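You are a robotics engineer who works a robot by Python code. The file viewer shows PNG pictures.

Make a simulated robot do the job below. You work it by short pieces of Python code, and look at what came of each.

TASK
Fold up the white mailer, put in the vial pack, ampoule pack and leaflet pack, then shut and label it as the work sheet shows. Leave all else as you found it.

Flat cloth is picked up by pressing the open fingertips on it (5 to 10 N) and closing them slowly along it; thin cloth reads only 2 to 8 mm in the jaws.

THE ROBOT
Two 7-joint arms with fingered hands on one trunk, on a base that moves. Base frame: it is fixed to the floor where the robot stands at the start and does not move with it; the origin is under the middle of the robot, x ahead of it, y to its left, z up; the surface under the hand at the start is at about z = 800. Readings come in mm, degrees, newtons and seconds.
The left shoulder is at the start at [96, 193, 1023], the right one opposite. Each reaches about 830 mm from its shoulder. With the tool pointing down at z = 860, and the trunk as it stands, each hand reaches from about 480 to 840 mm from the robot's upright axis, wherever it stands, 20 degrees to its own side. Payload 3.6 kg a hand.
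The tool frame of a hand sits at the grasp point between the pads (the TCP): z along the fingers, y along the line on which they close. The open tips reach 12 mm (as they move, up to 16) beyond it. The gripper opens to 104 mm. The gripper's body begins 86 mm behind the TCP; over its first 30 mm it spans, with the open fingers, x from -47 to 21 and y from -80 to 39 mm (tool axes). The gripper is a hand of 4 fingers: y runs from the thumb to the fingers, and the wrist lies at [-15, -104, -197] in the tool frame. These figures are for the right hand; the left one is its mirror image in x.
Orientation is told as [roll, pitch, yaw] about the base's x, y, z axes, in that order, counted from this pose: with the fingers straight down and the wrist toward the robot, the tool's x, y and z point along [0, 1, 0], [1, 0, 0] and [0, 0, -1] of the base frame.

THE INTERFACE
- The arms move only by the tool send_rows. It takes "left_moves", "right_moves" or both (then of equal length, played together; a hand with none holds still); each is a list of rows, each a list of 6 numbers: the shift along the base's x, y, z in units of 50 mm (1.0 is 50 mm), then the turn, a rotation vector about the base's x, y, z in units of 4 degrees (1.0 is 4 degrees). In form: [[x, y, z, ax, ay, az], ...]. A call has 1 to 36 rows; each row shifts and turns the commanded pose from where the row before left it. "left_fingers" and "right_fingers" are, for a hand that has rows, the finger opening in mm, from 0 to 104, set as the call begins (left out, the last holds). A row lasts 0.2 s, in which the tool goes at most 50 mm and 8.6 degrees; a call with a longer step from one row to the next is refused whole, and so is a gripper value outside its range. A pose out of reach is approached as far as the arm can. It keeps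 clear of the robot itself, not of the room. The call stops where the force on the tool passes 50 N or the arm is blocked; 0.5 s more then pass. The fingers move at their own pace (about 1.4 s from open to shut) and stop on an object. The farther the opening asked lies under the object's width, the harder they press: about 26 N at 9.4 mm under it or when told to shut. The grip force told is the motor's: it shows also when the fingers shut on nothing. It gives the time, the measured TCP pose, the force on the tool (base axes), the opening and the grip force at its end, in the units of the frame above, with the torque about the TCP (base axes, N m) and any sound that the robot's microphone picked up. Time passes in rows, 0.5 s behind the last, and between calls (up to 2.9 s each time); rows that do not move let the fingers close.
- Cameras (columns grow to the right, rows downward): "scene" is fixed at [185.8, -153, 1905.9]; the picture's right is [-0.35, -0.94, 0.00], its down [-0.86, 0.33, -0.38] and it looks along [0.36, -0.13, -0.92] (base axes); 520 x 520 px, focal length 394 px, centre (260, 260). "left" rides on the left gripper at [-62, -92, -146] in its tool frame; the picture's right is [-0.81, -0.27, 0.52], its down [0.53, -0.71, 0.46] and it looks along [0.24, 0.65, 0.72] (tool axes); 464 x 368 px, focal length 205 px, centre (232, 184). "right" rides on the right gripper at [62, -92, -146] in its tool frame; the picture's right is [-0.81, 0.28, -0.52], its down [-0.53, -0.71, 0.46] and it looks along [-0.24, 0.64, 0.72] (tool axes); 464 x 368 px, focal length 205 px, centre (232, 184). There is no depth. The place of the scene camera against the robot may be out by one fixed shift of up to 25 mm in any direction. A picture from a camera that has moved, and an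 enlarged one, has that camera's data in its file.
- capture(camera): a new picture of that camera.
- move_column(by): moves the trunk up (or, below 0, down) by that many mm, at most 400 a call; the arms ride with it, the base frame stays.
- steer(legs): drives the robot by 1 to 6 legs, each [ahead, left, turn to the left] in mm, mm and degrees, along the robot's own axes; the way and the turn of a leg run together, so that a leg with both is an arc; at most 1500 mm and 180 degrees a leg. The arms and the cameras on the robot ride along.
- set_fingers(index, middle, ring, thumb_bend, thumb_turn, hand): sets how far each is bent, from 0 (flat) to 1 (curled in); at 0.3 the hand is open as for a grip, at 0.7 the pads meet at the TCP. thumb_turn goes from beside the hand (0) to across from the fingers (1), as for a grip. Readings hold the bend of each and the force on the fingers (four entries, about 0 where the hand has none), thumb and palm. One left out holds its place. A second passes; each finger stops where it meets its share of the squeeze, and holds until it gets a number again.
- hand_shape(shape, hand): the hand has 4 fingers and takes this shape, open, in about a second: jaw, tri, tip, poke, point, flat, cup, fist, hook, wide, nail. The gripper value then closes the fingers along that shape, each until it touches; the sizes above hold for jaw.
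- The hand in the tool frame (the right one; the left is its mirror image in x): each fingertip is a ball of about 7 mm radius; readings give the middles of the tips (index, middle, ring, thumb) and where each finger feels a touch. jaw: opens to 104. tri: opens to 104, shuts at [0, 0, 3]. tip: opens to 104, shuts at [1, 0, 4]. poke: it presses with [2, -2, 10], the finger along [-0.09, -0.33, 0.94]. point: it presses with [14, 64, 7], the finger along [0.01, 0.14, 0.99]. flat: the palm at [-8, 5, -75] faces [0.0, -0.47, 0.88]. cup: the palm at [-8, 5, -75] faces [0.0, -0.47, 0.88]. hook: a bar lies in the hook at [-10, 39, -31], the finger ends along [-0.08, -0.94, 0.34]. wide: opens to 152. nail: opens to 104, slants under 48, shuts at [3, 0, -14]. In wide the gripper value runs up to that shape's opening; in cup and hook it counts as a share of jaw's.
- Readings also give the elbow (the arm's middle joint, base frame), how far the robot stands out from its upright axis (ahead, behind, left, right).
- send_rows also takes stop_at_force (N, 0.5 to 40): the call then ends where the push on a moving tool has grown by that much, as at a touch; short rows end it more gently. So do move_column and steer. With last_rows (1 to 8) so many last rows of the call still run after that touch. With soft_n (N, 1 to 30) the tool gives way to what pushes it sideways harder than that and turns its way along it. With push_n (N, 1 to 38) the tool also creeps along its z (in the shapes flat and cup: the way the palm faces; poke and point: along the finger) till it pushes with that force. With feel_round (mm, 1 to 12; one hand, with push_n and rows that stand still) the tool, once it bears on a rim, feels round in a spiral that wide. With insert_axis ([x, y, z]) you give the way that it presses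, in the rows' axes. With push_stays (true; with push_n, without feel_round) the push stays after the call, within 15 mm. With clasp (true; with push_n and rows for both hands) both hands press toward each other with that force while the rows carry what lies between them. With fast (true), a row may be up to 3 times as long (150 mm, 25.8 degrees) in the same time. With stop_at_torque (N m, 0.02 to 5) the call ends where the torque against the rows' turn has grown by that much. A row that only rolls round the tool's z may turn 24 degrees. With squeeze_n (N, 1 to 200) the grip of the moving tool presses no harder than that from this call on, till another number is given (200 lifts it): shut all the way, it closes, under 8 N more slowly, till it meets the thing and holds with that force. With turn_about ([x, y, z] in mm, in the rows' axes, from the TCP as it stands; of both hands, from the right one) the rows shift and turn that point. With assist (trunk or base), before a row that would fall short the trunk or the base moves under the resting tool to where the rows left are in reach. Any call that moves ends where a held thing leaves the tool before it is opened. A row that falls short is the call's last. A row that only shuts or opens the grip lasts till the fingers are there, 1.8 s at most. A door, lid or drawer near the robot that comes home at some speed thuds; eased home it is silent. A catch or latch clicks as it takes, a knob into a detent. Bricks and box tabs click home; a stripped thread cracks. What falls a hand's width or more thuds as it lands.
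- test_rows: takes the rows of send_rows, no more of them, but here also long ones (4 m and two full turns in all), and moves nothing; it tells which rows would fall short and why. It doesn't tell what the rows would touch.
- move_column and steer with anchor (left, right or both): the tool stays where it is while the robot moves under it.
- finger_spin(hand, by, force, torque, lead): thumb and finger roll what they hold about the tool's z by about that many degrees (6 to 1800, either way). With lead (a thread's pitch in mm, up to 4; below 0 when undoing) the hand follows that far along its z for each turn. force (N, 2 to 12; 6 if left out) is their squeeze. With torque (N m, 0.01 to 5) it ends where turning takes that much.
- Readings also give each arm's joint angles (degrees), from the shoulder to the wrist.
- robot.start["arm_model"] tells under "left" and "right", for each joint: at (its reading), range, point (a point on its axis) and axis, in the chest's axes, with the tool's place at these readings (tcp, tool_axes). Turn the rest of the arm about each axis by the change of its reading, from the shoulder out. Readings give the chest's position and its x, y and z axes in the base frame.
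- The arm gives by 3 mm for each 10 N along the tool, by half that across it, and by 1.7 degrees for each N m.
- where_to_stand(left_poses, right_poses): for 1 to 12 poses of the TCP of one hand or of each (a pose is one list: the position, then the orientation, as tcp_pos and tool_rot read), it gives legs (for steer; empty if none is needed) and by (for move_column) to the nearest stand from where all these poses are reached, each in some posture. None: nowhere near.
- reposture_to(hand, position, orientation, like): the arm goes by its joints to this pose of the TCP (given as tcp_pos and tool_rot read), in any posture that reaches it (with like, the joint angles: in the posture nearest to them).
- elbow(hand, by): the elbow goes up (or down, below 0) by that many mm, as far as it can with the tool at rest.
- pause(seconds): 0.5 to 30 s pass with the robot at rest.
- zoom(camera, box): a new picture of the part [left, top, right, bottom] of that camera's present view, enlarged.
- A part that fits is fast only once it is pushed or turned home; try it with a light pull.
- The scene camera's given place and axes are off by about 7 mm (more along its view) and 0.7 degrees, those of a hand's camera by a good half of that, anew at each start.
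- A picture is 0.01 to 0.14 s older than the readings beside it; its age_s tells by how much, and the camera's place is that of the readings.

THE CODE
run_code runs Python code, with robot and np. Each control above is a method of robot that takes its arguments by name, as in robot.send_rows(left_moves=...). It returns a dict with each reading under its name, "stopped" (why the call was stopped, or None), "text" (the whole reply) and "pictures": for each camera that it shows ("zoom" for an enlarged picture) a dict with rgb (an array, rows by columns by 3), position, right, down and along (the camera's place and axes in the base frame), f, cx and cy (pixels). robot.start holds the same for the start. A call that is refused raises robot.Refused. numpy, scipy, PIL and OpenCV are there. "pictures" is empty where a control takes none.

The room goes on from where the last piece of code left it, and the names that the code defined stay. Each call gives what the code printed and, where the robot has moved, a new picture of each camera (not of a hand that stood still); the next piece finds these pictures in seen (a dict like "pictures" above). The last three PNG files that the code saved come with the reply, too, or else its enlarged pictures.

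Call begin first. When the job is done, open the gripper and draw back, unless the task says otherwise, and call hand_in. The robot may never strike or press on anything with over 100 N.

Request:
begin()

```text
The code runs in /workdir/runs/start0.
clock: 0.0
left_tcp_pos: [500.3, 165.6, 978.6]
left_tool_rot: [0.0, 0.1, 0.0]
left_contact_force: [-0.4, -0.7, 0.4]
left_torque: [0.03, -0.02, -0.01]
left_gripper_width: 103.8
left_grip_force: 0.1
left_shape: jaw
left_bend: [0.3, 0.3, 0.3, 0.3, 0.97]
left_finger forces: [0.0, 0.0, 0.1, 0.0, 0.1, 0.0]
left_fingertips: [[-5.5, 59.2, 3.2], [10.7, 58.3, 3.7], [27.9, 60.2, 0.4], [1.1, -59.2, 2.1]]
left_joint angles: [113.5, 43.6, -40.3, 123.3, 64.8, -115.2, 58.5]
left_elbow: [335.7, 394.4, 988.6]
right_tcp_pos: [508.6, -214.8, 935.8]
right_tool_rot: [0.0, 0.1, 0.0]
right_contact_force: [0.7, -0.5, 0.4]
right_torque: [-0.01, -0.02, 0.0]
right_gripper_width: 103.4
right_grip_force: 0.0
right_shape: jaw
right_bend: [0.3, 0.3, 0.3, 0.3, 0.97]
right_finger forces: [0.0, 0.0, 0.0, 0.0, 0.0, 0.0]
right_fingertips: [[6.1, 57.8, 3.1], [-10.8, 58.8, 4.1], [-28.0, 59.3, 0.1], [-0.1, -59.3, 1.3]]
right_joint angles: [103.0, 53.9, -37.1, 125.2, -117.2, 105.5, -128.3]
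right_elbow: [285.2, -433.6, 965.0]
trunk travel left (down, up): [-250.0, 286.0]
robot x, y, heading: [0.2, -0.4, -0.3]
stands out: [584.0, 292.0, 470.0, 511.0]
chest position: [79.5, -0.6, 1034.5]
chest axes: [[0.8012, 0.0, -0.5984], [0.0, 1.0, 0.0], [0.5984, 0.0, 0.8012]]
at 0 s; pictures: scene, right, left
```

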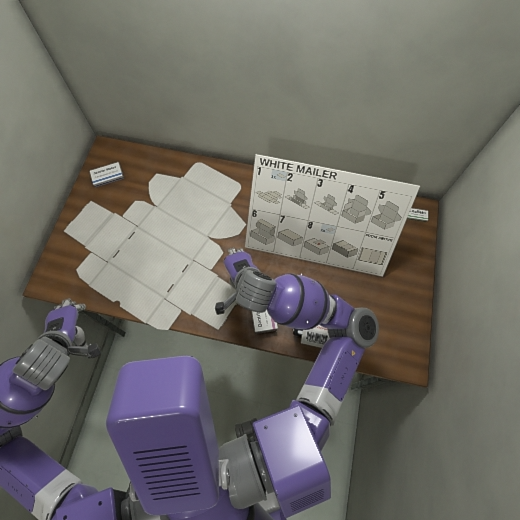

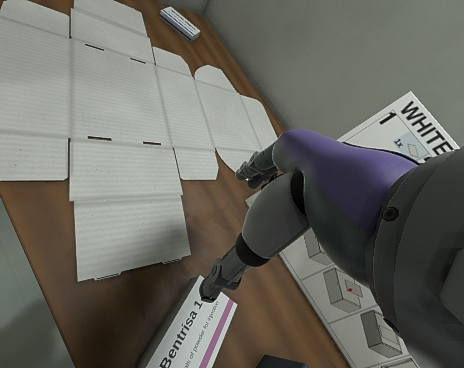

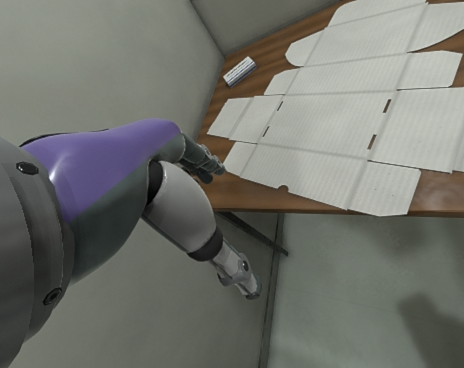

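```python
from PIL import Image
def save(p,name):
    Image.fromarray(np.asarray(p['rgb']).astype('uint8')).save(name)
r=robot.zoom(camera='scene',box=[240,140,430,290]); save(r['pictures']['zoom'],'z1.png'); print(r['pictures']['zoom']['rgb'].shape)
r=robot.zoom(camera='scene',box=[50,140,260,350]); save(r['pictures']['zoom'],'z2.png')
print(robot.start.keys())
print({k:(v if k!='rgb' else 0) for k,v in robot.start['pictures']['scene'].items()})
print(robot.start['arm_model'])
```

```text
(520, 520, 3)
dict_keys(['stopped', 'text', 'clock', 'left_tcp_pos', 'left_tool_rot', 'left_contact_force', 'left_torque', 'left_gripper_width', 'left_grip_force', 'left_shape', 'left_bend', 'left_finger forces', 'left_fingertips', 'left_joint angles', 'left_elbow', 'right_tcp_pos', 'right_tool_rot', 'right_contact_force', 'right_torque', 'right_gripper_width', 'right_grip_force', 'right_shape', 'right_bend', 'right_finger forces', 'right_fingertips', 'right_joint angles', 'right_elbow', 'trunk travel left (down, up)', 'robot x, y, heading', 'stands out', 'chest position', 'chest axes', 'pictures', 'arm_model'])
{'position': array([ 185.8, -153. , 1905.9]), 'right': array([-0.3537, -0.9354,  0.    ]), 'down': array([-0.8646,  0.3269, -0.3815]), 'along': array([ 0.3568, -0.1349, -0.9244]), 'f': 393.6, 'cx': 260.0, 'cy': 260.0, 'age_s': 0.092, 'rgb': 0}
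{'left': {'at': [113.46, 43.65, -40.33, 123.34, 64.81, -115.17, 58.47], 'range': [[-66.0, 170.0], [-23.0, 147.0], [-147.0, 147.0], [2.0, 144.0], [-164.0, 164.0], [-115.0, 115.0], [-172.0, 172.0]], 'point': [[20.0, 124.6, 0.0], [20.0, 192.6, 0.0], [82.1, 257.2, 27.0], [230.2, 394.3, 115.4], [222.7, 332.6, 189.5], [168.6, 181.7, 302.0], [221.4, 181.6, 286.5]], 'axis': [[0.0, -1.0, 0.0], [-0.398, 0.0, 0.9174], [-0.6638, -0.6902, -0.288], [0.7403, -0.5516, -0.3843], [0.276, 0.7706, -0.5745], [-0.2397, -0.5236, -0.8175], [-0.9598, 0.0011, 0.2807]], 'slides': [False, False, False, False, False, False, False], 'tcp': [370.2, 166.4, 206.3], 'tool_axes': [[0.0008, 1.0, -0.0012], [0.8018, 0.0, 0.5976], [0.5976, -0.0014, -0.8018]]}, 'right': {'at': [102.99, 53.89, -37.12, 125.16, -117.25, 105.47, -128.34], 'range': [[-66.0, 170.0], [-23.0, 147.0], [-147.0, 147.0], [2.0, 144.0], [-164.0, 164.0], [-115.0, 115.0], [-172.0, 172.0]], 'point': [[20.0, -124.6, 0.0], [20.0, -192.6, 0.0], [73.8, -268.2, 12.4], [207.8, -434.3, 67.2], [218.3, -377.9, 145.0], [200.9, -229.9, 272.0], [253.7, -229.9, 256.6]], 'axis': [[0.0, -1.0, 0.0], [0.2249, 0.0, -0.9744], [0.5743, -0.8079, 0.1325], [-0.7633, -0.4699, 0.4433], [-0.0888, 0.756, 0.6485], [-0.2194, 0.6203, -0.7531], [0.9601, -0.0001, -0.2797]], 'slides': [False, False, False, False, False, False, False], 'tcp': [402.6, -214.9, 176.5], 'tool_axes': [[0.0001, 1.0, -0.0001], [0.8012, 0.0, 0.5984], [0.5984, -0.0001, -0.8012]]}}
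at 0 s; pictures: z1.png, z2.png
```

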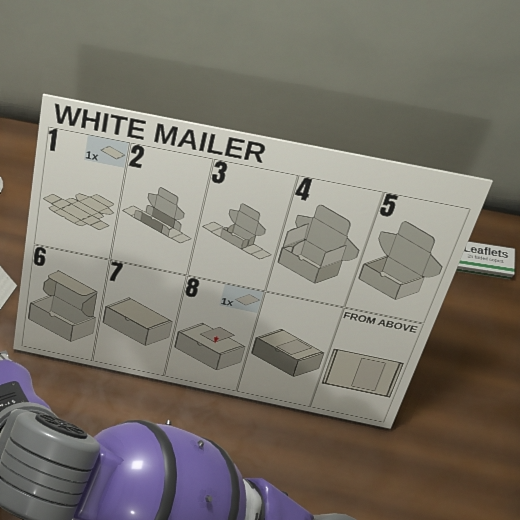

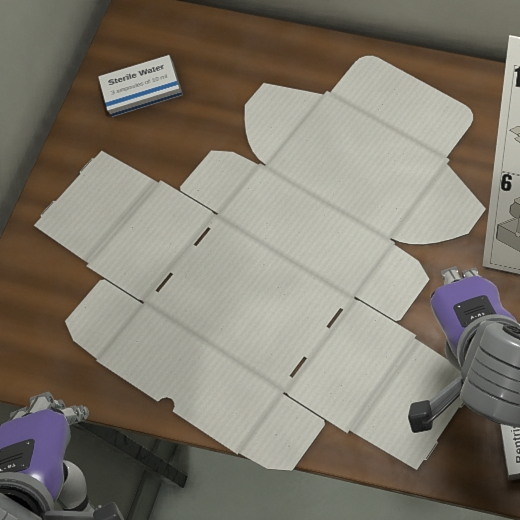

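```python
r=robot.zoom(camera='scene',box=[250,165,337,252]); save(r['pictures']['zoom'],'z1.png')
r=robot.zoom(camera='scene',box=[325,175,412,262]); save(r['pictures']['zoom'],'z2.png')
r=robot.zoom(camera='scene',box=[300,205,395,290]); save(r['pictures']['zoom'],'z3.png')
```

```text
at 0 s; pictures: z1.png, z2.png, z3.png
```

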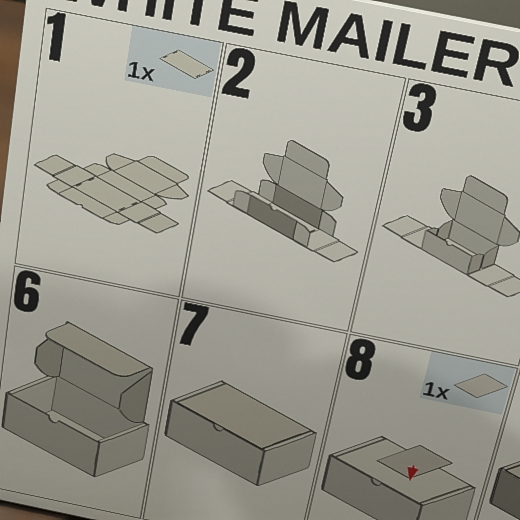

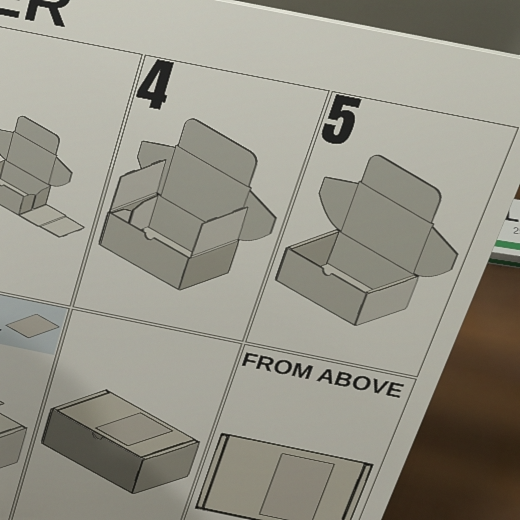

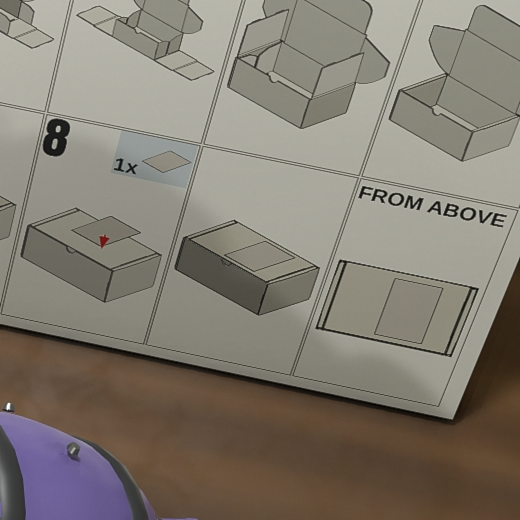

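```python
import cv2
from scipy.spatial.transform import Rotation as Rot
from PIL import ImageDraw
np.set_printoptions(precision=1,suppress=True,linewidth=160)
def ray(p,u,v):
    d=np.array(p['along'])+np.array(p['right'])*(u-p['cx'])/p['f']+np.array(p['down'])*(v-p['cy'])/p['f']
    return np.array(p['position']),d/np.linalg.norm(d)
def bp(p,u,v,z):
    o,d=ray(p,u,v); return o+d*(z-o[2])/d[2]
def proj(p,X):
    X=np.asarray(X,float)-np.array(p['position'])
    zz=X@np.array(p['along'])
    return np.stack([p['cx']+p['f']*(X@np.array(p['right']))/zz,p['cy']+p['f']*(X@np.array(p['down']))/zz],-1)
def topview(p,z,x0,x1,y0,y1,s=1.0,grid=50,name=None):
    # image up = +x, left=+y
    H=int((x1-x0)*s);W=int((y1-y0)*s)
    xs=x1-(np.arange(H)+.5)/s; ys=y1-(np.arange(W)+.5)/s
    X=np.stack([np.repeat(xs[:,None],W,1),np.repeat(ys[None],H,0),np.full((H,W),z)],-1)
    uv=proj(p,X).astype('float32')
    im=cv2.remap(np.asarray(p['rgb']).astype('uint8'),uv[...,0]-.5,uv[...,1]-.5,cv2.INTER_CUBIC)
    I=Image.fromarray(im); d=ImageDraw.Draw(I)
    if grid:
        for x in np.arange(np.ceil(x0/grid)*grid,x1,grid):
            d.text((0,(x1-x)*s-5),str(int(x)),fill=(255,255,0))
            for y in np.arange(np.ceil(y0/grid)*grid,y1,grid):
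                c=((y1-y)*s,(x1-x)*s); d.line([c[0]-2,c[1],c[0]+2,c[1]],fill=(255,0,0)); d.line([c[0],c[1]-2,c[0],c[1]+2],fill=(255,0,0))
        for y in np.arange(np.ceil(y0/grid)*grid,y1,grid):
            d.text(((y1-y)*s-8,0),str(int(y)),fill=(255,255,0))
    if name: I.save(name)
    return I
S=robot.start['pictures']['scene']
topview(S,800,300,1250,-1000,400,0.8,100,'t1.png')
r=robot.zoom(camera='scene',box=[240,270,350,380]); save(r['pictures']['zoom'],'z1.png')
```

```text
at 0 s; pictures: t1.png, z1.png
```

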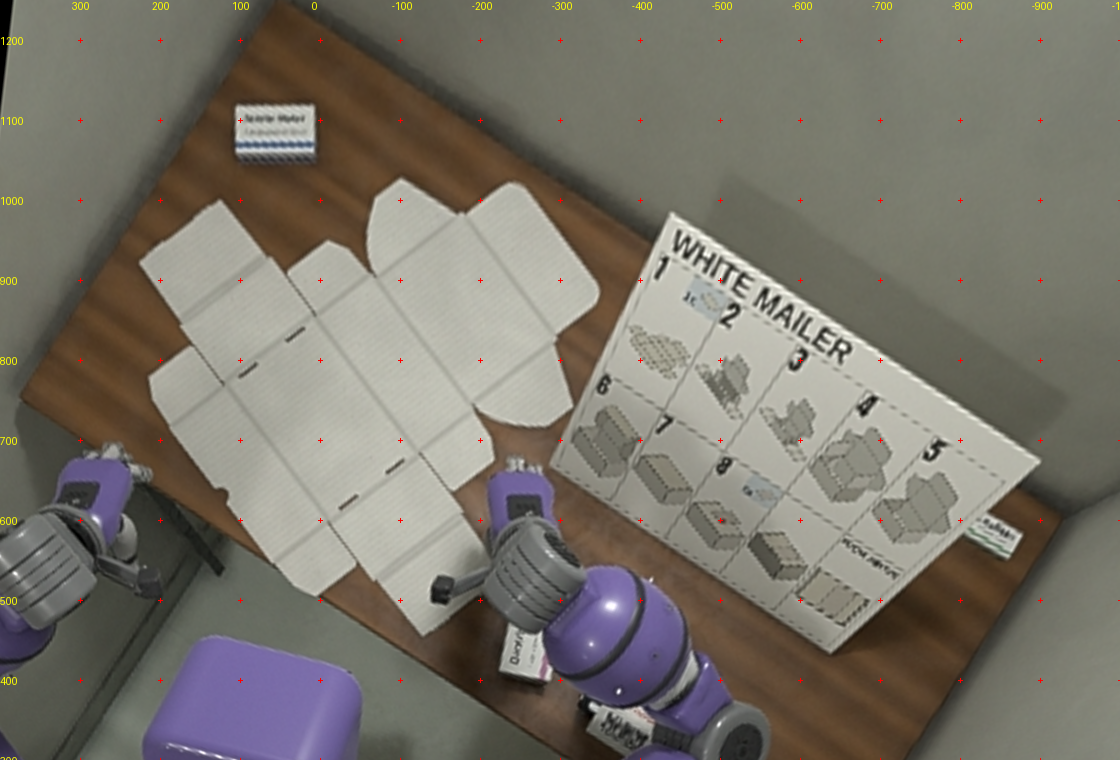

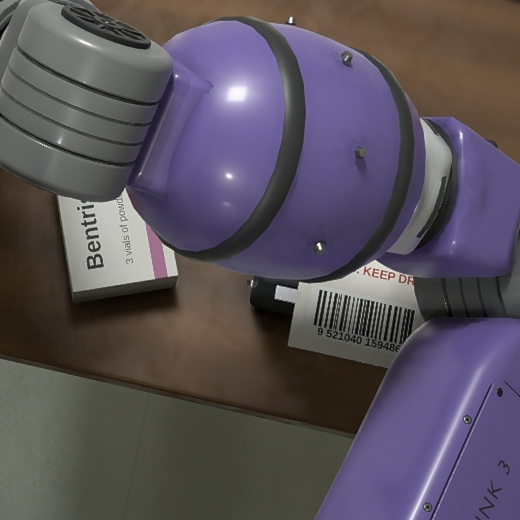

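```python
import time
for n,(u,v,z) in dict(FL=(23,295,800),BL=(97,136,800),BR=(440,195,800),FR=(428,388,800),fl1=(113,340,0),fl2=(75,480,0),fr1=(358,400,0),fr2=(348,519,0)).items():
    P=bp(S,u,v,z); print(n,P,'d,l',P[0]*.833-P[1]*.553,P[0]*.553+P[1]*.833)
r=robot.zoom(camera='right',box=[60,150,230,320]); save(r['pictures']['zoom'],'z1.png')
r=robot.zoom(camera='left',box=[190,60,370,240]); save(r['pictures']['zoom'],'z2.png')
r=robot.zoom(camera='right',box=[140,20,300,200]); save(r['pictures']['zoom'],'z3.png')
```

```text
FL [754.6 374.8 800. ] d,l 421.28927410997676 729.5347603547372
BL [1252.4   52.6  800. ] d,l 1014.2126532485028 736.3842586409702
BR [ 619.5 -944.7  800. ] d,l 1038.4752644425243 -444.33575120057617
FR [ 106.3 -604.3  800. ] d,l 422.7444735147084 -444.56716915518
fl1 [781.5 381.3   0. ] d,l 440.12886533002086 749.8098219114968
fl2 [252.5 663.7   0. ] d,l -156.7208457551474 692.4465587006916
fr1 [ 116.1 -605.2    0. ] d,l 431.3476487213156 -439.95898429674367
fr2 [-286.4 -362.     0. ] d,l -38.34468249379222 -459.9503397043793
at 0 s; pictures: z1.png, z2.png, z3.png
```

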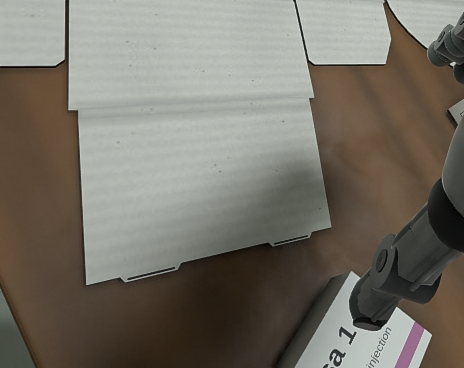

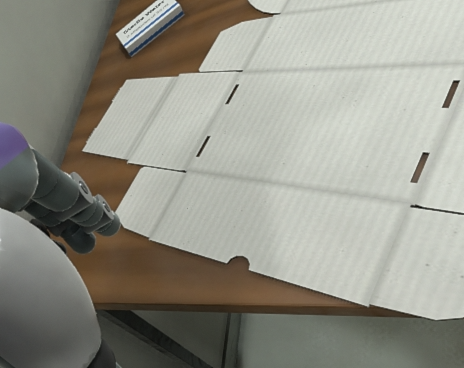

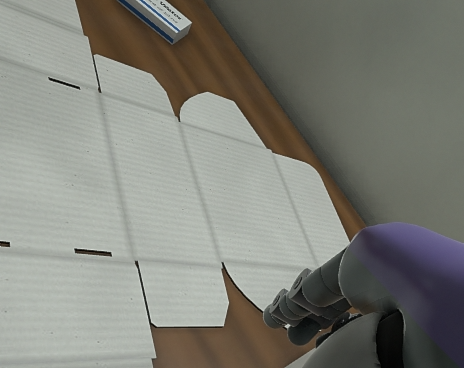

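```python
SZ={'scene':(520,520),'left':(464,368),'right':(464,368)}
def zm(cam,box):
    return robot.zoom(camera=cam,box=[int(b) for b in box])['pictures']['zoom']
def mosaic(cam,box=None,k=3):
    W,H=SZ[cam]
    if box is None: box=[0,0,W,H]
    tw,th=W//k,H//k
    base=robot.capture(camera=cam)['pictures'][cam]
    ow,oh=int((box[2]-box[0])*k),int((box[3]-box[1])*k)
    out=dict(base); out['f']=base['f']*k; out['cx']=(base['cx']-box[0])*k; out['cy']=(base['cy']-box[1])*k
    img=np.zeros((oh,ow,3),'uint8')
    uu,vv=np.meshgrid(np.arange(ow)+.5,np.arange(oh)+.5)
    D=np.array(out['along'])+((uu-out['cx'])/out['f'])[...,None]*np.array(out['right'])+((vv-out['cy'])/out['f'])[...,None]*np.array(out['down'])
    xs=np.unique(np.minimum(np.arange(box[0],box[2],tw-2),W-tw)); ys=np.unique(np.minimum(np.arange(box[1],box[3],th-2),H-th))
    for x in xs:
        for y in ys:
            z=zm(cam,[x,y,x+tw,y+th])
            uv=proj(z,D*500+np.array(z['position'])).astype('float32')-.5
            h,w=z['rgb'].shape[:2]
            m=(uv[...,0]>=-.5)&(uv[...,0]<=w-.5)&(uv[...,1]>=-.5)&(uv[...,1]<=h-.5)
            t=cv2.remap(z['rgb'].astype('uint8'),uv[...,0],uv[...,1],cv2.INTER_LINEAR,borderMode=cv2.BORDER_REPLICATE)
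            img[m]=t[m]
    out['rgb']=img
    return out
t=time.time()
MS0=mosaic('scene',[50,140,260,345],5); save(MS0,'m1.png')
MR0=mosaic('right',[0,0,300,300],3); save(MR0,'m2.png')
ML0=mosaic('left',[180,0,464,230],4); save(ML0,'m3.png')
print(time.time()-t)
```

```text
17.38096261024475
at 0 s; pictures: m1.png, m2.png, m3.png
```

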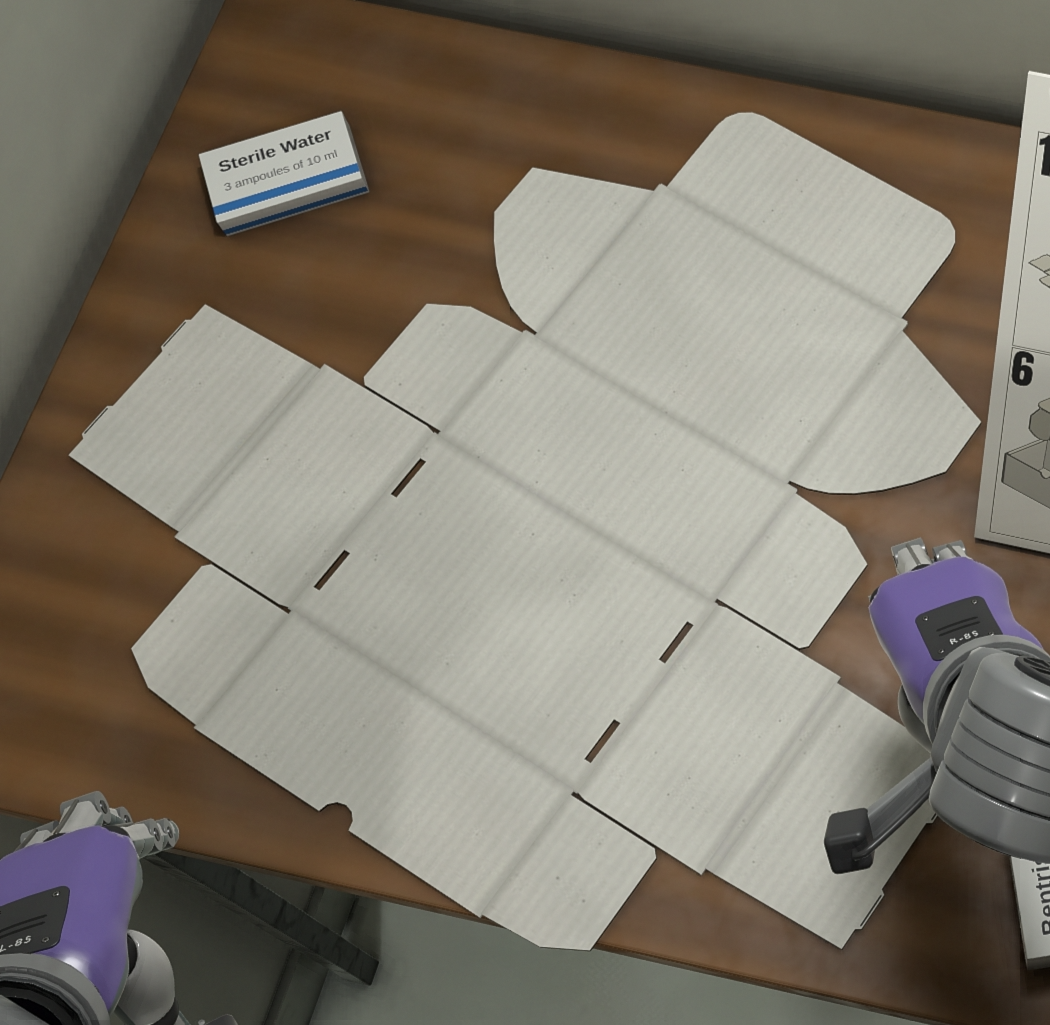

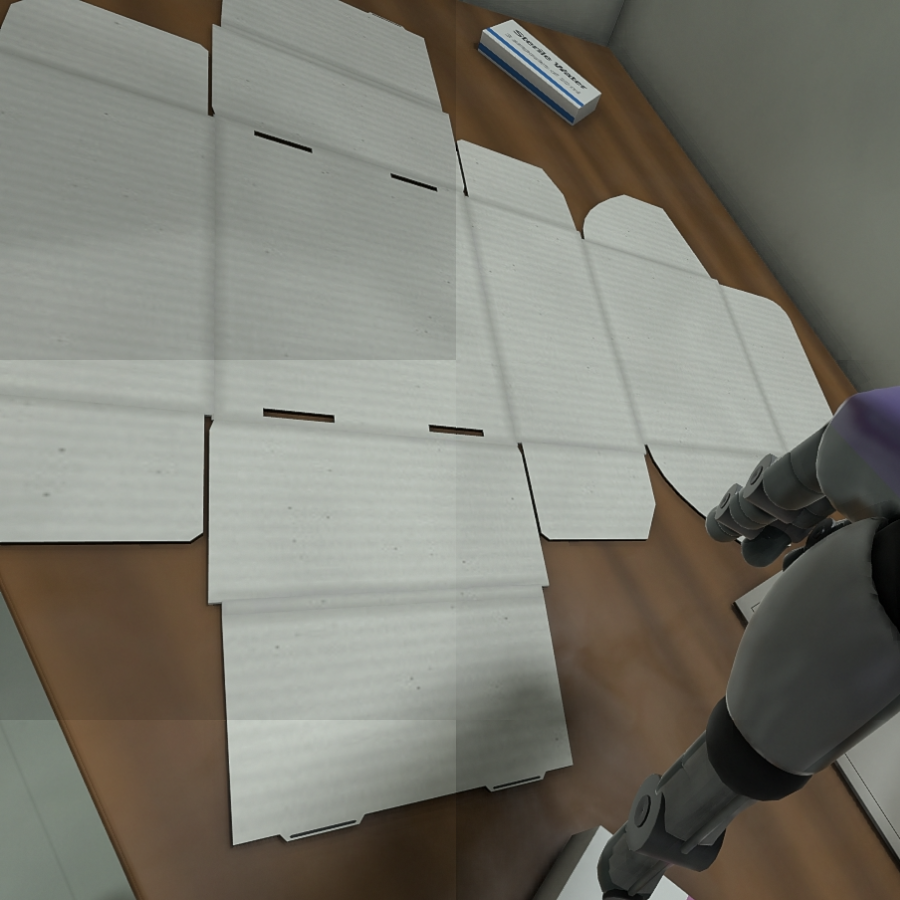

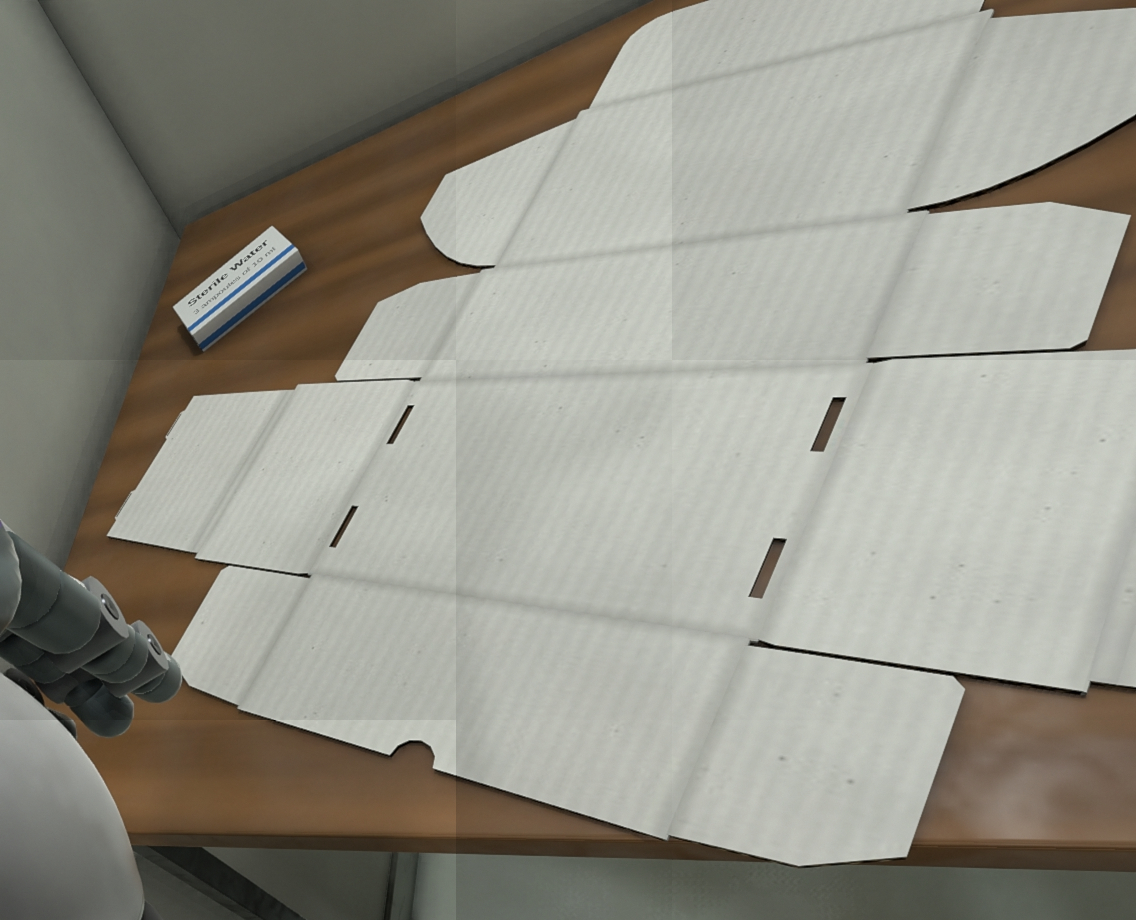

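```python
from scipy.optimize import least_squares
C={ 's1':((423,461),(436,188),(411,406)),'s2':((394,495),(392,176),(389,443)),'s3':((347,552),(311,150),(355,507)),'s4':((317,588),(255,133),(333,546)),
's5':((690,624),(483,433),(839,398)),'s6':((662,661),(430,428),(817,451)),'s7':((617,722),(334,418),(779,539)),'s8':((588,761),(264,412),(756,597)),
'Lin_b':((205,305),(423,39),(194,396)),'Lin_f':((69,455),None,(107,536)),'Lo_b':((324,365),(448,113),(298,385)),'Lo_f':((175,537),(213,24),(196,558)),
'Ro_f':((703,874),(208,603),(1086,692)),'Ro_b':((840,677),(549,585),None),'Rin_f':((842,948),(233,845),None),
'F_l':((194,727),None,(237,709)),'F_r':((482,917),None,(667,838)),'FRear1':((594,949),None,(907,856)),'FRear2':((540,946),None,(800,865)),'FRear3':((656,858),(191,541),(965,689)),
'BLear':((427,304),(542,168),(378,302)),'BRear1':((867,564),(648,539),(1130,215)),'BRear2':((846,527),(656,503),(1050,203)),
'Lwing':((533,168),(663,208),(446,174)),'Lid_l':((659,184),(717,280),(581,111)),'Lid_r':((907,322),None,(992,10)),
'Lid_bl':((536,333),(583,238),(494,267)),'Lid_br':((789,483),(646,446),(909,210)),
'c_bl':((439,432),(467,195),(420,380)),'c_fl':((290,611),(212,115),(310,576)),'c_br':((716,601),(520,444),(868,360)),'c_fr':((575,794),(208,417),(755,642)),
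'amp1':((200,154),(483,30),(173,307)),'amp2':((342,112),(601,94),(274,227)),'amp3':((368,191),(576,124),(307,268)),
}
def adj(p,q):
    R=Rot.from_rotvec(q[3:6],degrees=True).as_matrix(); o=dict(p)
    o['position']=np.array(p['position'])+q[:3]
    for k in('right','down','along'): o[k]=R@np.array(p[k])
    return o
def tri(obs):
    A=np.zeros((3,3));b=np.zeros(3)
    for p,uv in obs:
        o,d=ray(p,*uv); M=np.eye(3)-np.outer(d,d); A+=M; b+=M@o
    return np.linalg.solve(A,b)
cams=[MS0,MR0,ML0]; names=list(C)
X0=np.array([tri([(c,uv) for c,uv in zip(cams,C[n]) if uv]) for n in names])
def res(x):
    q=x[:18].reshape(3,6); X=x[18:].reshape(-1,3); r=[]
    cs=[adj(c,qq) for c,qq in zip(cams,q)]
    for i,n in enumerate(names):
        for c,uv in zip(cs,C[n]):
            if uv: r+=list((proj(c,X[i])-uv)/1.0)
    r+=list(q[0,:3]/15)+list(q[0,3:]/.5)+list(q[1:,:3].ravel()/3)+list(q[1:,3:].ravel()/.35)
    zs=X[:8,2]; r+=list((zs-zs.mean())/.2)
    return np.array(r)
sol=least_squares(res,np.r_[np.zeros(18),X0.ravel()],loss='soft_l1')
np.set_printoptions(precision=2)
print(sol.x[:18].reshape(3,6),np.sqrt((sol.fun**2).mean()))
X=sol.x[18:].reshape(-1,3); PT=dict(zip(names,X))
cen=X[:8].mean(0); ul=X[:4].mean(0)-X[4:8].mean(0); ul[2]=0; ul/=np.linalg.norm(ul); ud=np.cross(ul,[0,0,1])
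print(cen,np.degrees(np.arctan2(ud[1],ud[0])))
np.set_printoptions(precision=1)
for n in names: print(n,PT[n],np.array([(PT[n]-cen)@ud,(PT[n]-cen)@ul,PT[n][2]-cen[2]]))
```

```text
[[-7.    0.03  6.4   0.01  0.55  0.13]
 [ 0.88  0.75  1.97  0.27 -0.26 -0.31]
 [-0.61 -0.75 -2.42 -0.2   0.19  0.14]] 2.0646720968691707
[709.44  -0.66 799.65] -52.63988464049328
s1 [822.2  21.5 799.7] [ 50.7 103.1   0. ]
s2 [805.6  43.8 799.6] [ 23.  103.4  -0. ]
s3 [777.6  80.1 799.6] [-22.8 103.2  -0. ]
s4 [760.5 102.4 799.7] [-50.9 103.1   0. ]
s5 [ 658.4 -103.8  799.6] [  51.  -103.1   -0. ]
s6 [641.2 -81.3 799.6] [  22.6 -103.2   -0. ]
s7 [613.9 -45.2 799.6] [ -22.6 -103.    -0. ]
s8 [596.2 -22.8 799.7] [ -51.1 -103.4    0. ]
Lin_b [981.2 126.5 799.4] [ 63.9 293.2  -0.3]
Lin_f [904.2 228.3 799. ] [-63.8 293.7  -0.6]
Lo_b [910.5  63.9 800.1] [ 70.6 199.    0.4]
Lo_f [824.8 176.8 799.2] [-71.1 199.4  -0.4]
Ro_f [507.4 -65.5 799. ] [ -71.1 -199.9   -0.6]
Ro_b [ 594.6 -178.3  798.4] [  71.4 -199.1   -1.3]
Rin_f [ 438.2 -127.6  800.6] [ -63.7 -292.6    0.9]
F_l [699.6 191.4 797.1] [-158.6  108.7   -2.6]
F_r [528.6  59.7 797.8] [-157.8 -107.1   -1.9]
FRear1 [488.3   5.  795.2] [-138.7 -172.4   -4.5]
FRear2 [498.8  32.4 801. ] [-154.1 -147.4    1.4]
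FRear3 [525.9 -44.  799.3] [ -76.9 -172.2   -0.3]
BLear [931.1  -8.2 800.4] [140.5 171.6   0.8]
BRear1 [ 658.3 -216.8  799.7] [ 140.8 -171.9    0. ]
BRear2 [ 686.5 -212.3  799.2] [ 154.3 -146.7   -0.4]
Lwing [1007.9  -99.4  800.7] [259.6 177.4   1.1]
Lid_l [ 966.8 -175.2  799.7] [294.9  98.7   0.1]
Lid_r [ 810.6 -295.3  798.7] [295.6 -98.4  -0.9]
Lid_bl [886.4 -68.3 799. ] [161.1  99.6  -0.6]
Lid_br [ 727.6 -188.8  799.4] [160.6 -99.7  -0.2]
c_bl [838.9   7.4 798.8] [ 72.2 107.7  -0.8]
c_fl [751.9 121.5 799. ] [-71.3 107.9  -0.7]
c_br [ 667.5 -123.2  799.1] [  72.  -107.7   -0.5]
c_fr [579.  -10.1 800.1] [ -71.7 -109.4    0.5]
amp1 [1089.8  104.2  808.7] [147.4 366.    9. ]
amp2 [1086.     7.7  812.9] [221.8 304.4  13.2]
amp3 [1030.     7.5  798.8] [188.1 259.8  -0.8]
at 0 s; pictures: none, as the robot has not moved
```

```python
R0=np.array([[0,1,0],[1,0,0],[0,0,-1.]]).T
ST=dict(robot.start)
def upd(r):
    for k,v in r.items():
        if k not in('pictures',): ST[k]=v
    return r
def Rof(rpy): return Rot.from_euler('xyz',rpy,degrees=True).as_matrix()@R0
def rpyof(R): return Rot.from_matrix(R@R0.T).as_euler('xyz',degrees=True)
def pose(h): return np.array(ST[h+'_tcp_pos'],float),Rof(ST[h+'_tool_rot'])
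def seg(p0,Ra,p1,Rb,step=40,astep=7,n=None):
    rv=Rot.from_matrix(Rb@Ra.T).as_rotvec(degrees=True); d=np.array(p1,float)-p0
    if n is None: n=max(1,int(np.ceil(max(np.linalg.norm(d)/step,np.linalg.norm(rv)/astep))))
    return [list(map(float,np.r_[d/n/50,rv/n/4]))]*n
def rows_for(h,wps,step=40,astep=7):
    p,R=pose(h); rows=[]
    for q,Q in wps:
        if Q is None: Q=R
        if q is None: q=p
        rows+=seg(p,R,q,Q,step,astep); p,R=np.array(q,float),Q
    return rows
def brief(r,hs=('left','right')):
    s='t=%.1f stopped=%s'%(r['clock'],r['stopped'])
    for h in hs:
        s+='\n %s p=%s rot=%s F=%s w=%s g=%s elb=%s ff=%s'%(h,ST[h+'_tcp_pos'],ST[h+'_tool_rot'],ST[h+'_contact_force'],ST[h+'_gripper_width'],ST[h+'_grip_force'],ST[h+'_elbow'],ST[h+'_finger forces'])
    print(s)
p,R=pose('right')
rows=rows_for('right',[(p+[0,0,120],None)])
print(robot.test_rows(right_moves=rows)['text'])
r=upd(robot.move_column(by=120)); print(r['text'])
```

```text
every row is in reach
right fingertips at the last pose, as now bent (base frame): [[566.0, -209.0, 1052.0], [567.0, -226.0, 1051.0], [567.0, -243.0, 1055.0], [449.0, -215.0, 1053.0]]
clock: 2.0
left_tcp_pos: [499.9, 166.0, 1097.5]
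left_tool_rot: [0.1, 0.2, 0.0]
left_contact_force: [0.2, 0.8, 0.8]
left_torque: [0.02, 0.0, 0.02]
left_gripper_width: 103.8
left_grip_force: 0.1
left_shape: jaw
left_bend: [0.3, 0.3, 0.3, 0.3, 0.97]
left_finger forces: [0.1, 0.0, 0.1, 0.0, 0.0, 0.0]
left_fingertips: [[-5.5, 59.2, 3.2], [10.7, 58.3, 3.7], [27.9, 60.2, 0.4], [1.1, -59.2, 2.1]]
left_joint angles: [107.3, 41.0, -39.7, 118.5, 62.0, -115.3, 54.6]
left_elbow: [320.9, 381.5, 1099.0]
right_tcp_pos: [508.3, -213.8, 1052.8]
right_tool_rot: [0.0, 0.1, 0.1]
right_contact_force: [0.1, 0.1, -0.2]
right_torque: [-0.04, -0.02, -0.01]
right_gripper_width: 103.4
right_grip_force: 0.1
right_shape: jaw
right_bend: [0.3, 0.3, 0.3, 0.3, 0.97]
right_finger forces: [0.0, 0.1, 0.1, 0.1, 0.1, 0.0]
right_fingertips: [[6.1, 57.8, 3.1], [-10.8, 58.8, 4.1], [-28.0, 59.3, 0.1], [-0.1, -59.3, 1.3]]
right_joint angles: [103.9, 55.2, -45.7, 120.5, -115.7, 100.5, -128.6]
right_elbow: [268.3, -437.1, 1100.2]
trunk travel left (down, up): [-370.0, 166.0]
robot x, y, heading: [0.2, -0.4, -0.3]
stands out: [584.0, 268.0, 459.0, 513.0]
chest position: [60.4, 0.8, 1145.3]
chest axes: [[0.8618, 0.0, -0.5072], [0.0, 1.0, 0.0], [0.5072, 0.0, 0.8618]]
at 2 s; pictures: scene, right, left
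```

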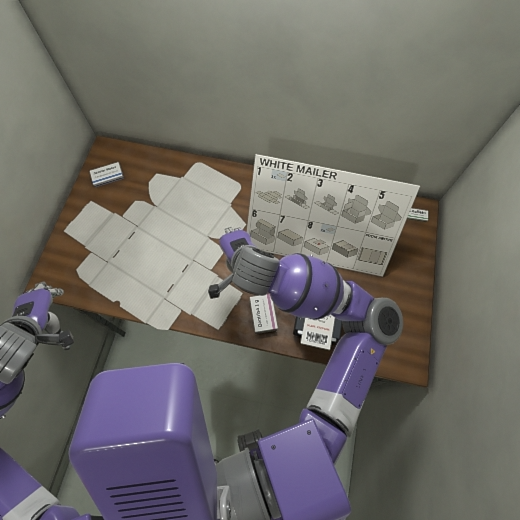

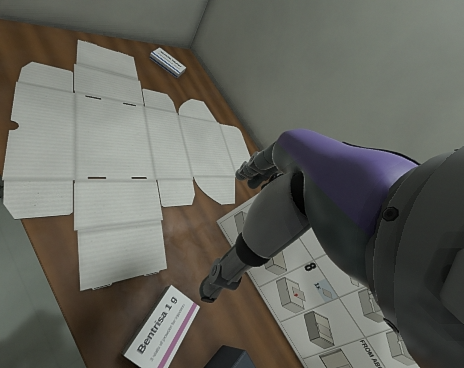

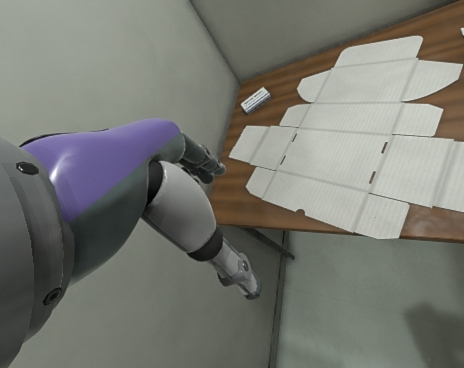

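```python
z=zm('scene',[245,280,345,380]); save(z,'z1.png')
r=upd(robot.steer(legs=[[0,0,-14],[50,141,0],[0,0,-19.3]])); brief(r); print(r['robot x, y, heading'],r['stands out'])
```

```text
t=5.9 stopped=None
 left p=[591.4, -13.7, 1098.3] rot=[0.0, 0.2, -33.9] F=[-0.1, 0.4, -0.1] w=103.8 g=0.1 elb=[565.3, 263.2, 1101.8] ff=[0.0, 0.1, 0.0, 0.1, 0.1, 0.1]
 right p=[386.2, -334.8, 1053.8] rot=[0.0, -0.1, -33.8] F=[0.5, -0.5, -0.4] w=103.4 g=0.3 elb=[65.7, -387.6, 1100.5] ff=[0.0, 0.0, 0.0, 0.1, 0.1, 0.1]
[83.8, 124.9, -33.8] [584.0, 268.0, 459.0, 513.0]
at 6 s; pictures: scene, right, left, z1.png
```

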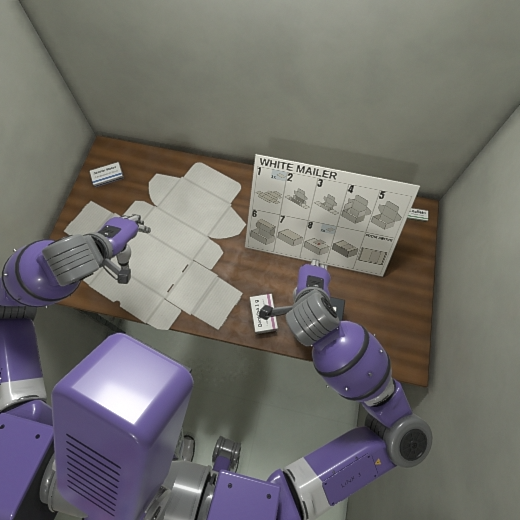

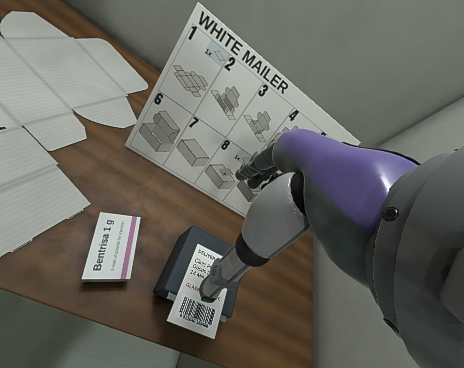

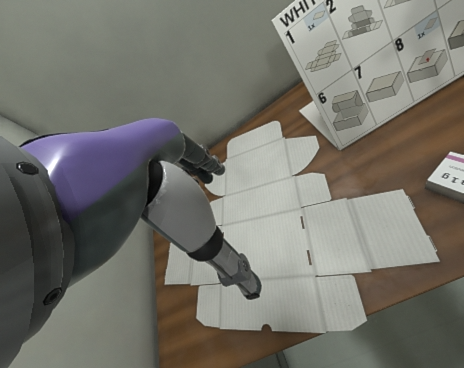

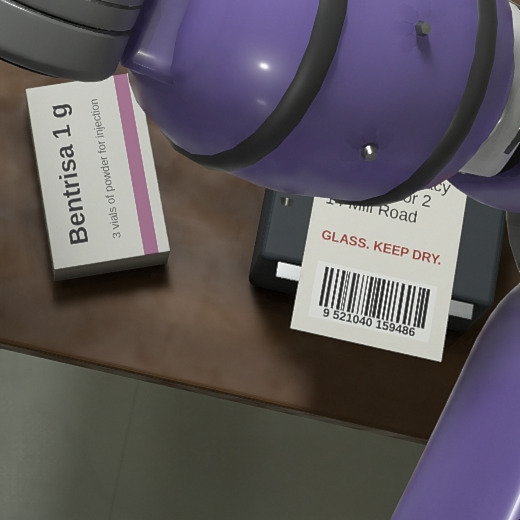

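```python
lib=r'''
import numpy as np, cv2, time
from PIL import Image, ImageDraw
from scipy.spatial.transform import Rotation as Rot
from scipy.optimize import least_squares
TY=-33.5
T=Rot.from_euler('z',TY,degrees=True).as_matrix()
def A(*a): return np.array(a,float)
def unit(v): v=np.array(v,float); return v/np.linalg.norm(v)
def RV(axis,deg): return Rot.from_rotvec(unit(axis)*deg,degrees=True).as_matrix()
def tp(h): return T.T@np.array(ST[h+'_tcp_pos'],float), T.T@Rof(ST[h+'_tool_rot'])
def tips(h):
    p,R=tp(h); return p+np.array(ST[h+'_fingertips'])@R.T
def tf(h): return T.T@np.array(ST[h+'_contact_force'],float)
def tcam(p):
    o=dict(p)
    for k in('position','right','down','along'): o[k]=T.T@np.array(p[k])
    return o
def br(hs=('left','right'),r=None):
    s='t=%.1f stopped=%s'%(ST['clock'],ST['stopped'])
    for l in ST['text'].split('\n'):
        k=l.split(':')[0]
        if not(k.startswith('left_') or k.startswith('right_') or k in('clock','trunk travel left (down, up)','robot x, y, heading','stands out','chest position','chest axes')): s+='\n  !'+l
    if isinstance(hs,str): hs=(hs,)
    for h in hs:
        p,R=tp(h)
        s+='\n %s p=%s rpy=%s F=%s w=%s g=%s elb=%s ff=%s q=%s'%(h[0],p.round(1),rpyof(R).round(1),tf(h).round(1),ST[h+'_gripper_width'],ST[h+'_grip_force'],(T.T@np.array(ST[h+'_elbow'])).round(0),ST[h+'_finger forces'],np.round(ST[h+'_joint angles']).astype(int))
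    print(s)
AM=robot.start['arm_model']
def fk(h,q):
    m=AM[h]; R=np.eye(3); t=np.zeros(3); pts=[]; axs=[]
    for i in range(7):
        P=np.array(m['point'][i]); a=np.array(m['axis'][i]); a=a/np.linalg.norm(a)
        pts.append(R@P+t); axs.append(R@a)
        Ri=Rot.from_rotvec(a*np.radians(q[i]-m['at'][i])).as_matrix()
        t=R@(P-Ri@P)+t; R=R@Ri
    return R@np.array(m['tcp'])+t, R@np.array(m['tool_axes']).T, np.array(pts), np.array(axs)
def chest():
    return T.T@np.array(ST['chest position']), T.T@np.array(ST['chest axes']).T
def fkw(h,q,ch=None):
    c,C=ch or chest(); p,R,pts,axs=fk(h,q); return c+C@p,C@R,c+pts@C.T,axs@C.T
def base_t():
    x,y,hd=ST['robot x, y, heading']; return (T.T@A(x,y,0))[:2],hd-TY
'''
exec(lib)
for h in('left','right'):
    p,R,pts,ax=fkw(h,ST[h+'_joint angles']); print(p,tp(h)[0],rpyof(R),rpyof(tp(h)[1])); print(pts)
    print('in tool',(pts-p)@R, ax[-3:]@R)
br(); print(base_t(),chest())
MR=mosaic('right',[110,0,330,350],3); save(MR,'m1.png')
```

```text
[ 500.7  314.9 1097.3] [ 500.7  315.  1098.3] [ 0.   0.2 -0.4] [ 0.   0.2 -0.4]
[[  76.8  276.3 1135. ]
 [  77.3  344.3 1135. ]
 [ 146.5  405.3 1119.1]
 [ 324.9  533.3 1100.8]
 [ 366.4  475.2 1166.1]
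 [ 396.9  330.7 1294.8]
 [ 429.8  330.4 1250.7]]
in tool [[ -41.9 -423.6  -36.6]
 [  26.1 -423.7  -36.6]
 [  87.6 -354.9  -20.9]
 [ 217.  -177.4   -3. ]
 [ 159.2 -135.7  -68.5]
 [  15.  -104.5 -197.2]
 [  15.   -71.4 -153.3]] [[ 0.7 -0.2  0.7]
 [-0.6 -0.7  0.5]
 [ 0.  -0.6 -0.8]]
[ 506.3  -65.4 1054.1] [ 506.8  -66.  1053.8] [ 0.  -0.1 -0.2] [ 0.  -0.1 -0.3]
[[  75.1   27.1 1135.1]
 [  74.7  -40.9 1135.1]
 [ 125.5 -118.  1119.9]
 [ 266.4 -286.2 1099.2]
 [ 326.6 -230.2 1150.1]
 [ 401.5  -80.2 1251.1]
 [ 434.6  -80.3 1207.3]]
in tool [[  90.8 -431.5  -81.7]
 [  22.8 -431.6  -81.7]
 [ -54.1 -380.5  -66.5]
 [-221.7 -239.   -45.7]
 [-165.5 -178.9  -96.4]
 [ -15.  -104.5 -197.2]
 [ -15.   -71.4 -153.3]] [[ 0.8  0.4 -0.5]
 [ 0.6 -0.6  0.5]
 [ 0.   0.6  0.8]]
t=5.9 stopped=None
 l p=[ 500.7  315.  1098.3] rpy=[ 0.   0.2 -0.4] F=[-0.3  0.3 -0.1] w=103.8 g=0.1 elb=[ 326.  531. 1102.] ff=[0.0, 0.1, 0.0, 0.1, 0.1, 0.1] q=[ 107   41  -40  118   62 -115   55]
 r p=[ 506.8  -66.  1053.8] rpy=[ 0.  -0.1 -0.3] F=[ 0.7 -0.1 -0.4] w=103.4 g=0.3 elb=[ 269. -287. 1100.] ff=[0.0, 0.0, 0.0, 0.1, 0.1, 0.1] q=[ 104   55  -46  120 -116  100 -129]
(array([  0.9, 150.4]), -0.29999999999999716) (array([  58.7,  151.8, 1145.2]), array([[ 0.9,  0. ,  0.5],
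       [-0. ,  1. , -0. ],
       [-0.5, -0. ,  0.9]]))
at 6 s; pictures: m1.png
```

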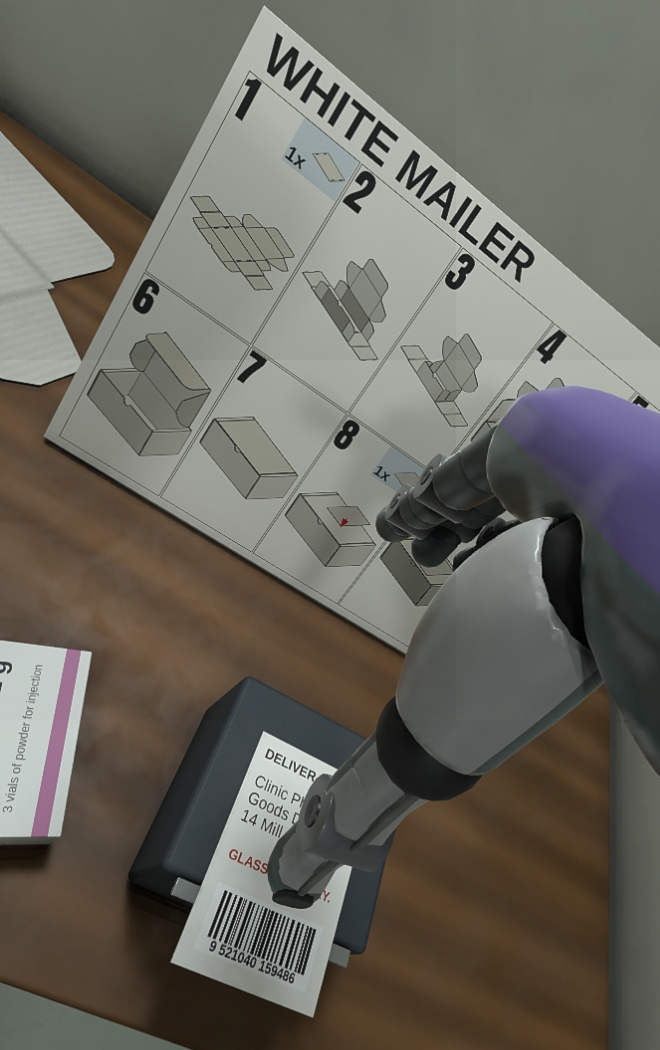

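```python
lib2=r'''
def trows(h,wps,step=40,astep=7,start=None):
    p,R=start or tp(h); rows=[]
    for w in wps:
        q,Q=w[0],w[1]; n=w[2] if len(w)>2 else None
        if Q is None: Q=R
        elif np.shape(Q)==(3,): Q=Rof(Q)
        q=p if q is None else np.array(q,float)
        rows+=seg(T@p,T@R,T@q,T@Q,step,astep,n); p,R=q,Q
    return rows
def send(h,rows,fing=None,**kw):
    for i in range(0,len(rows),36):
        a={h+'_moves':rows[i:i+36]}
        if fing is not None and i==0: a[h+'_fingers']=float(fing)
        r=upd(robot.send_rows(**a,**kw))
        if r['stopped']: break
    return r
def mv(h,p=None,R=None,step=40,astep=7,fing=None,**kw):
    return send(h,trows(h,[(p,R)],step,astep),fing,**kw)
def path(h,wps,step=40,astep=7,fing=None,**kw):
    return send(h,trows(h,wps,step,astep),fing,**kw)
def test(h,wps,step=40,astep=7):
    rows=trows(h,wps,step,astep)
    if len(rows)>36: rows=trows(h,wps,step*3,astep*3)
    print(robot.test_rows(**{h+'_moves':rows})['text'])
def shape(h,s): return upd(robot.hand_shape(shape=s,hand=h))
def grip(h,w,n=1,**kw): return send(h,[[0.]*6]*n,w,**kw)
def cap(c): return tcam(robot.capture(camera=c)['pictures'][c])
def zt(c,box): return tcam(zm(c,box))
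def look(c,X,rad):
    p=cap(c); u,v=proj(p,X); d=np.dot(np.array(X)-p['position'],p['along']); k=p['f']*rad/d
    W,H=SZ[c]; kx=min(k*W/H,W/2); ky=min(k,H/2)
    u=np.clip(u,kx,W-kx); v=np.clip(v,ky,H-ky)
    return zt(c,[u-kx,v-ky,u+kx,v+ky])
def sheet(ps,name,cols=3):
    ims=[np.asarray(p['rgb'] if isinstance(p,dict) else p).astype('uint8') for p in ps]
    h=max(i.shape[0] for i in ims); w=max(i.shape[1] for i in ims); n=len(ims); cols=min(cols,n); rws=-(-n//cols)
    out=np.zeros((h*rws,w*cols,3),'uint8')
    for k,i in enumerate(ims): out[k//cols*h:k//cols*h+i.shape[0],k%cols*w:k%cols*w+i.shape[1]]=i
    Image.fromarray(out).save(name)
'''
exec(lib2)
test('right',[([600,60,1080],[0,-30,10])]); test('left',[([520,340,1020],[0,-20,-50])])
```

```text
every row is in reach
right fingertips at the last pose, as now bent (base frame): [[582.0, -296.0, 1107.0], [577.0, -312.0, 1107.0], [568.0, -327.0, 1110.0], [487.0, -261.0, 1049.0]]
every row is in reach
left fingertips at the last pose, as now bent (base frame): [[621.0, -60.0, 1037.0], [638.0, -59.0, 1036.0], [655.0, -57.0, 1040.0], [615.0, 51.0, 998.0]]
at 6 s; pictures: scene
```

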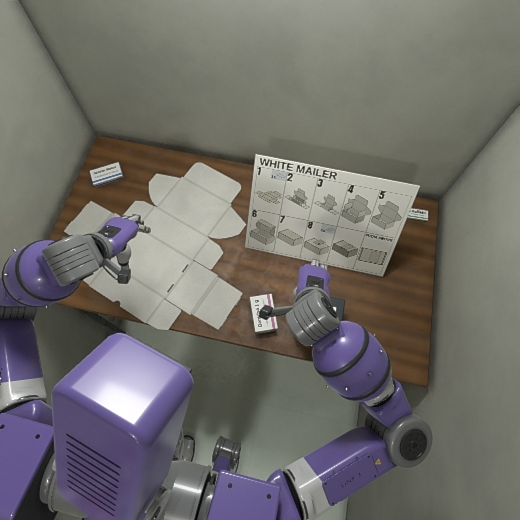

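```python
mv('right',[580,60,1080],[0,-30,10]); mv('left',[520,340,1020],[0,-20,-50]); br()
HS={}
ims=[]
for s in ['jaw','nail','poke','point','flat','hook']:
    shape('right',s); p,R=tp('right')
    HS[s]=dict(L=look('left',p+R@A(0,0,-50),130),S=look('scene',p+R@A(0,0,-50),130),p=p,R=R,tips=ST['right_fingertips'],bend=ST['right_bend'])
    print(s,ST['right_fingertips'],ST['right_bend'])
sheet([HS[s]['L'] for s in HS],'a.png'); sheet([HS[s]['S'] for s in HS],'b.png')
```

```text
t=9.4 stopped=None
  !left joints allow a turn about the tool's z of: [170.0, -160.0]
 l p=[ 522.   339.7 1019.7] rpy=[ -0.1 -20.  -49.9] F=[-0.1  0.4  0.2] w=103.8 g=0.1 elb=[ 207.  607. 1030.] ff=[0.0, 0.1, 0.0, 0.0, 0.0, 0.0] q=[ 72  60 -22 114  89 -64 -11]
 r p=[ 580.1   59.2 1082.4] rpy=[  0.1 -29.9   9.8] F=[ 0.2 -0.2 -0.2] w=103.6 g=0.0 elb=[ 315. -231. 1069.] ff=[0.0, 0.0, 0.0, 0.1, 0.0, 0.1] q=[ 102   42  -54  124 -148   83 -124]
jaw [[6.1, 57.8, 3.1], [-10.8, 58.8, 4.1], [-28.0, 59.3, 0.1], [-0.1, -59.3, 1.3]] [0.3, 0.3, 0.3, 0.3, 0.97]
nail [[-0.1, 58.1, 2.6], [-8.0, -4.4, -41.5], [-25.3, -6.4, -52.0], [-0.1, -59.3, 1.3]] [0.31, 0.9, 0.93, 0.3, 0.97]
poke [[1.7, 4.9, 4.4], [-8.4, -4.2, -43.3], [-24.6, -7.2, -49.7], [11.5, 1.4, -38.2]] [0.7, 0.9, 0.92, 1.0, 0.92]
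point [[14.5, 64.3, -0.9], [-9.7, -8.2, -51.9], [-24.7, -9.2, -57.7], [18.0, 32.9, -26.7]] [0.27, 0.97, 0.97, 1.0, 0.59]
flat [[12.2, 94.4, -22.7], [-11.3, 102.2, -14.4], [-32.1, 87.9, -15.0], [42.7, 58.2, -48.4]] [0.02, 0.02, 0.09, 0.32, 0.1]
hook [[9.2, 34.3, -16.1], [-10.8, 38.9, -9.1], [-27.7, 35.8, -14.3], [47.5, 51.0, -42.5]] [0.58, 0.5, 0.53, 0.34, 0.18]
at 18 s; pictures: scene, right, left, a.png, b.png
```

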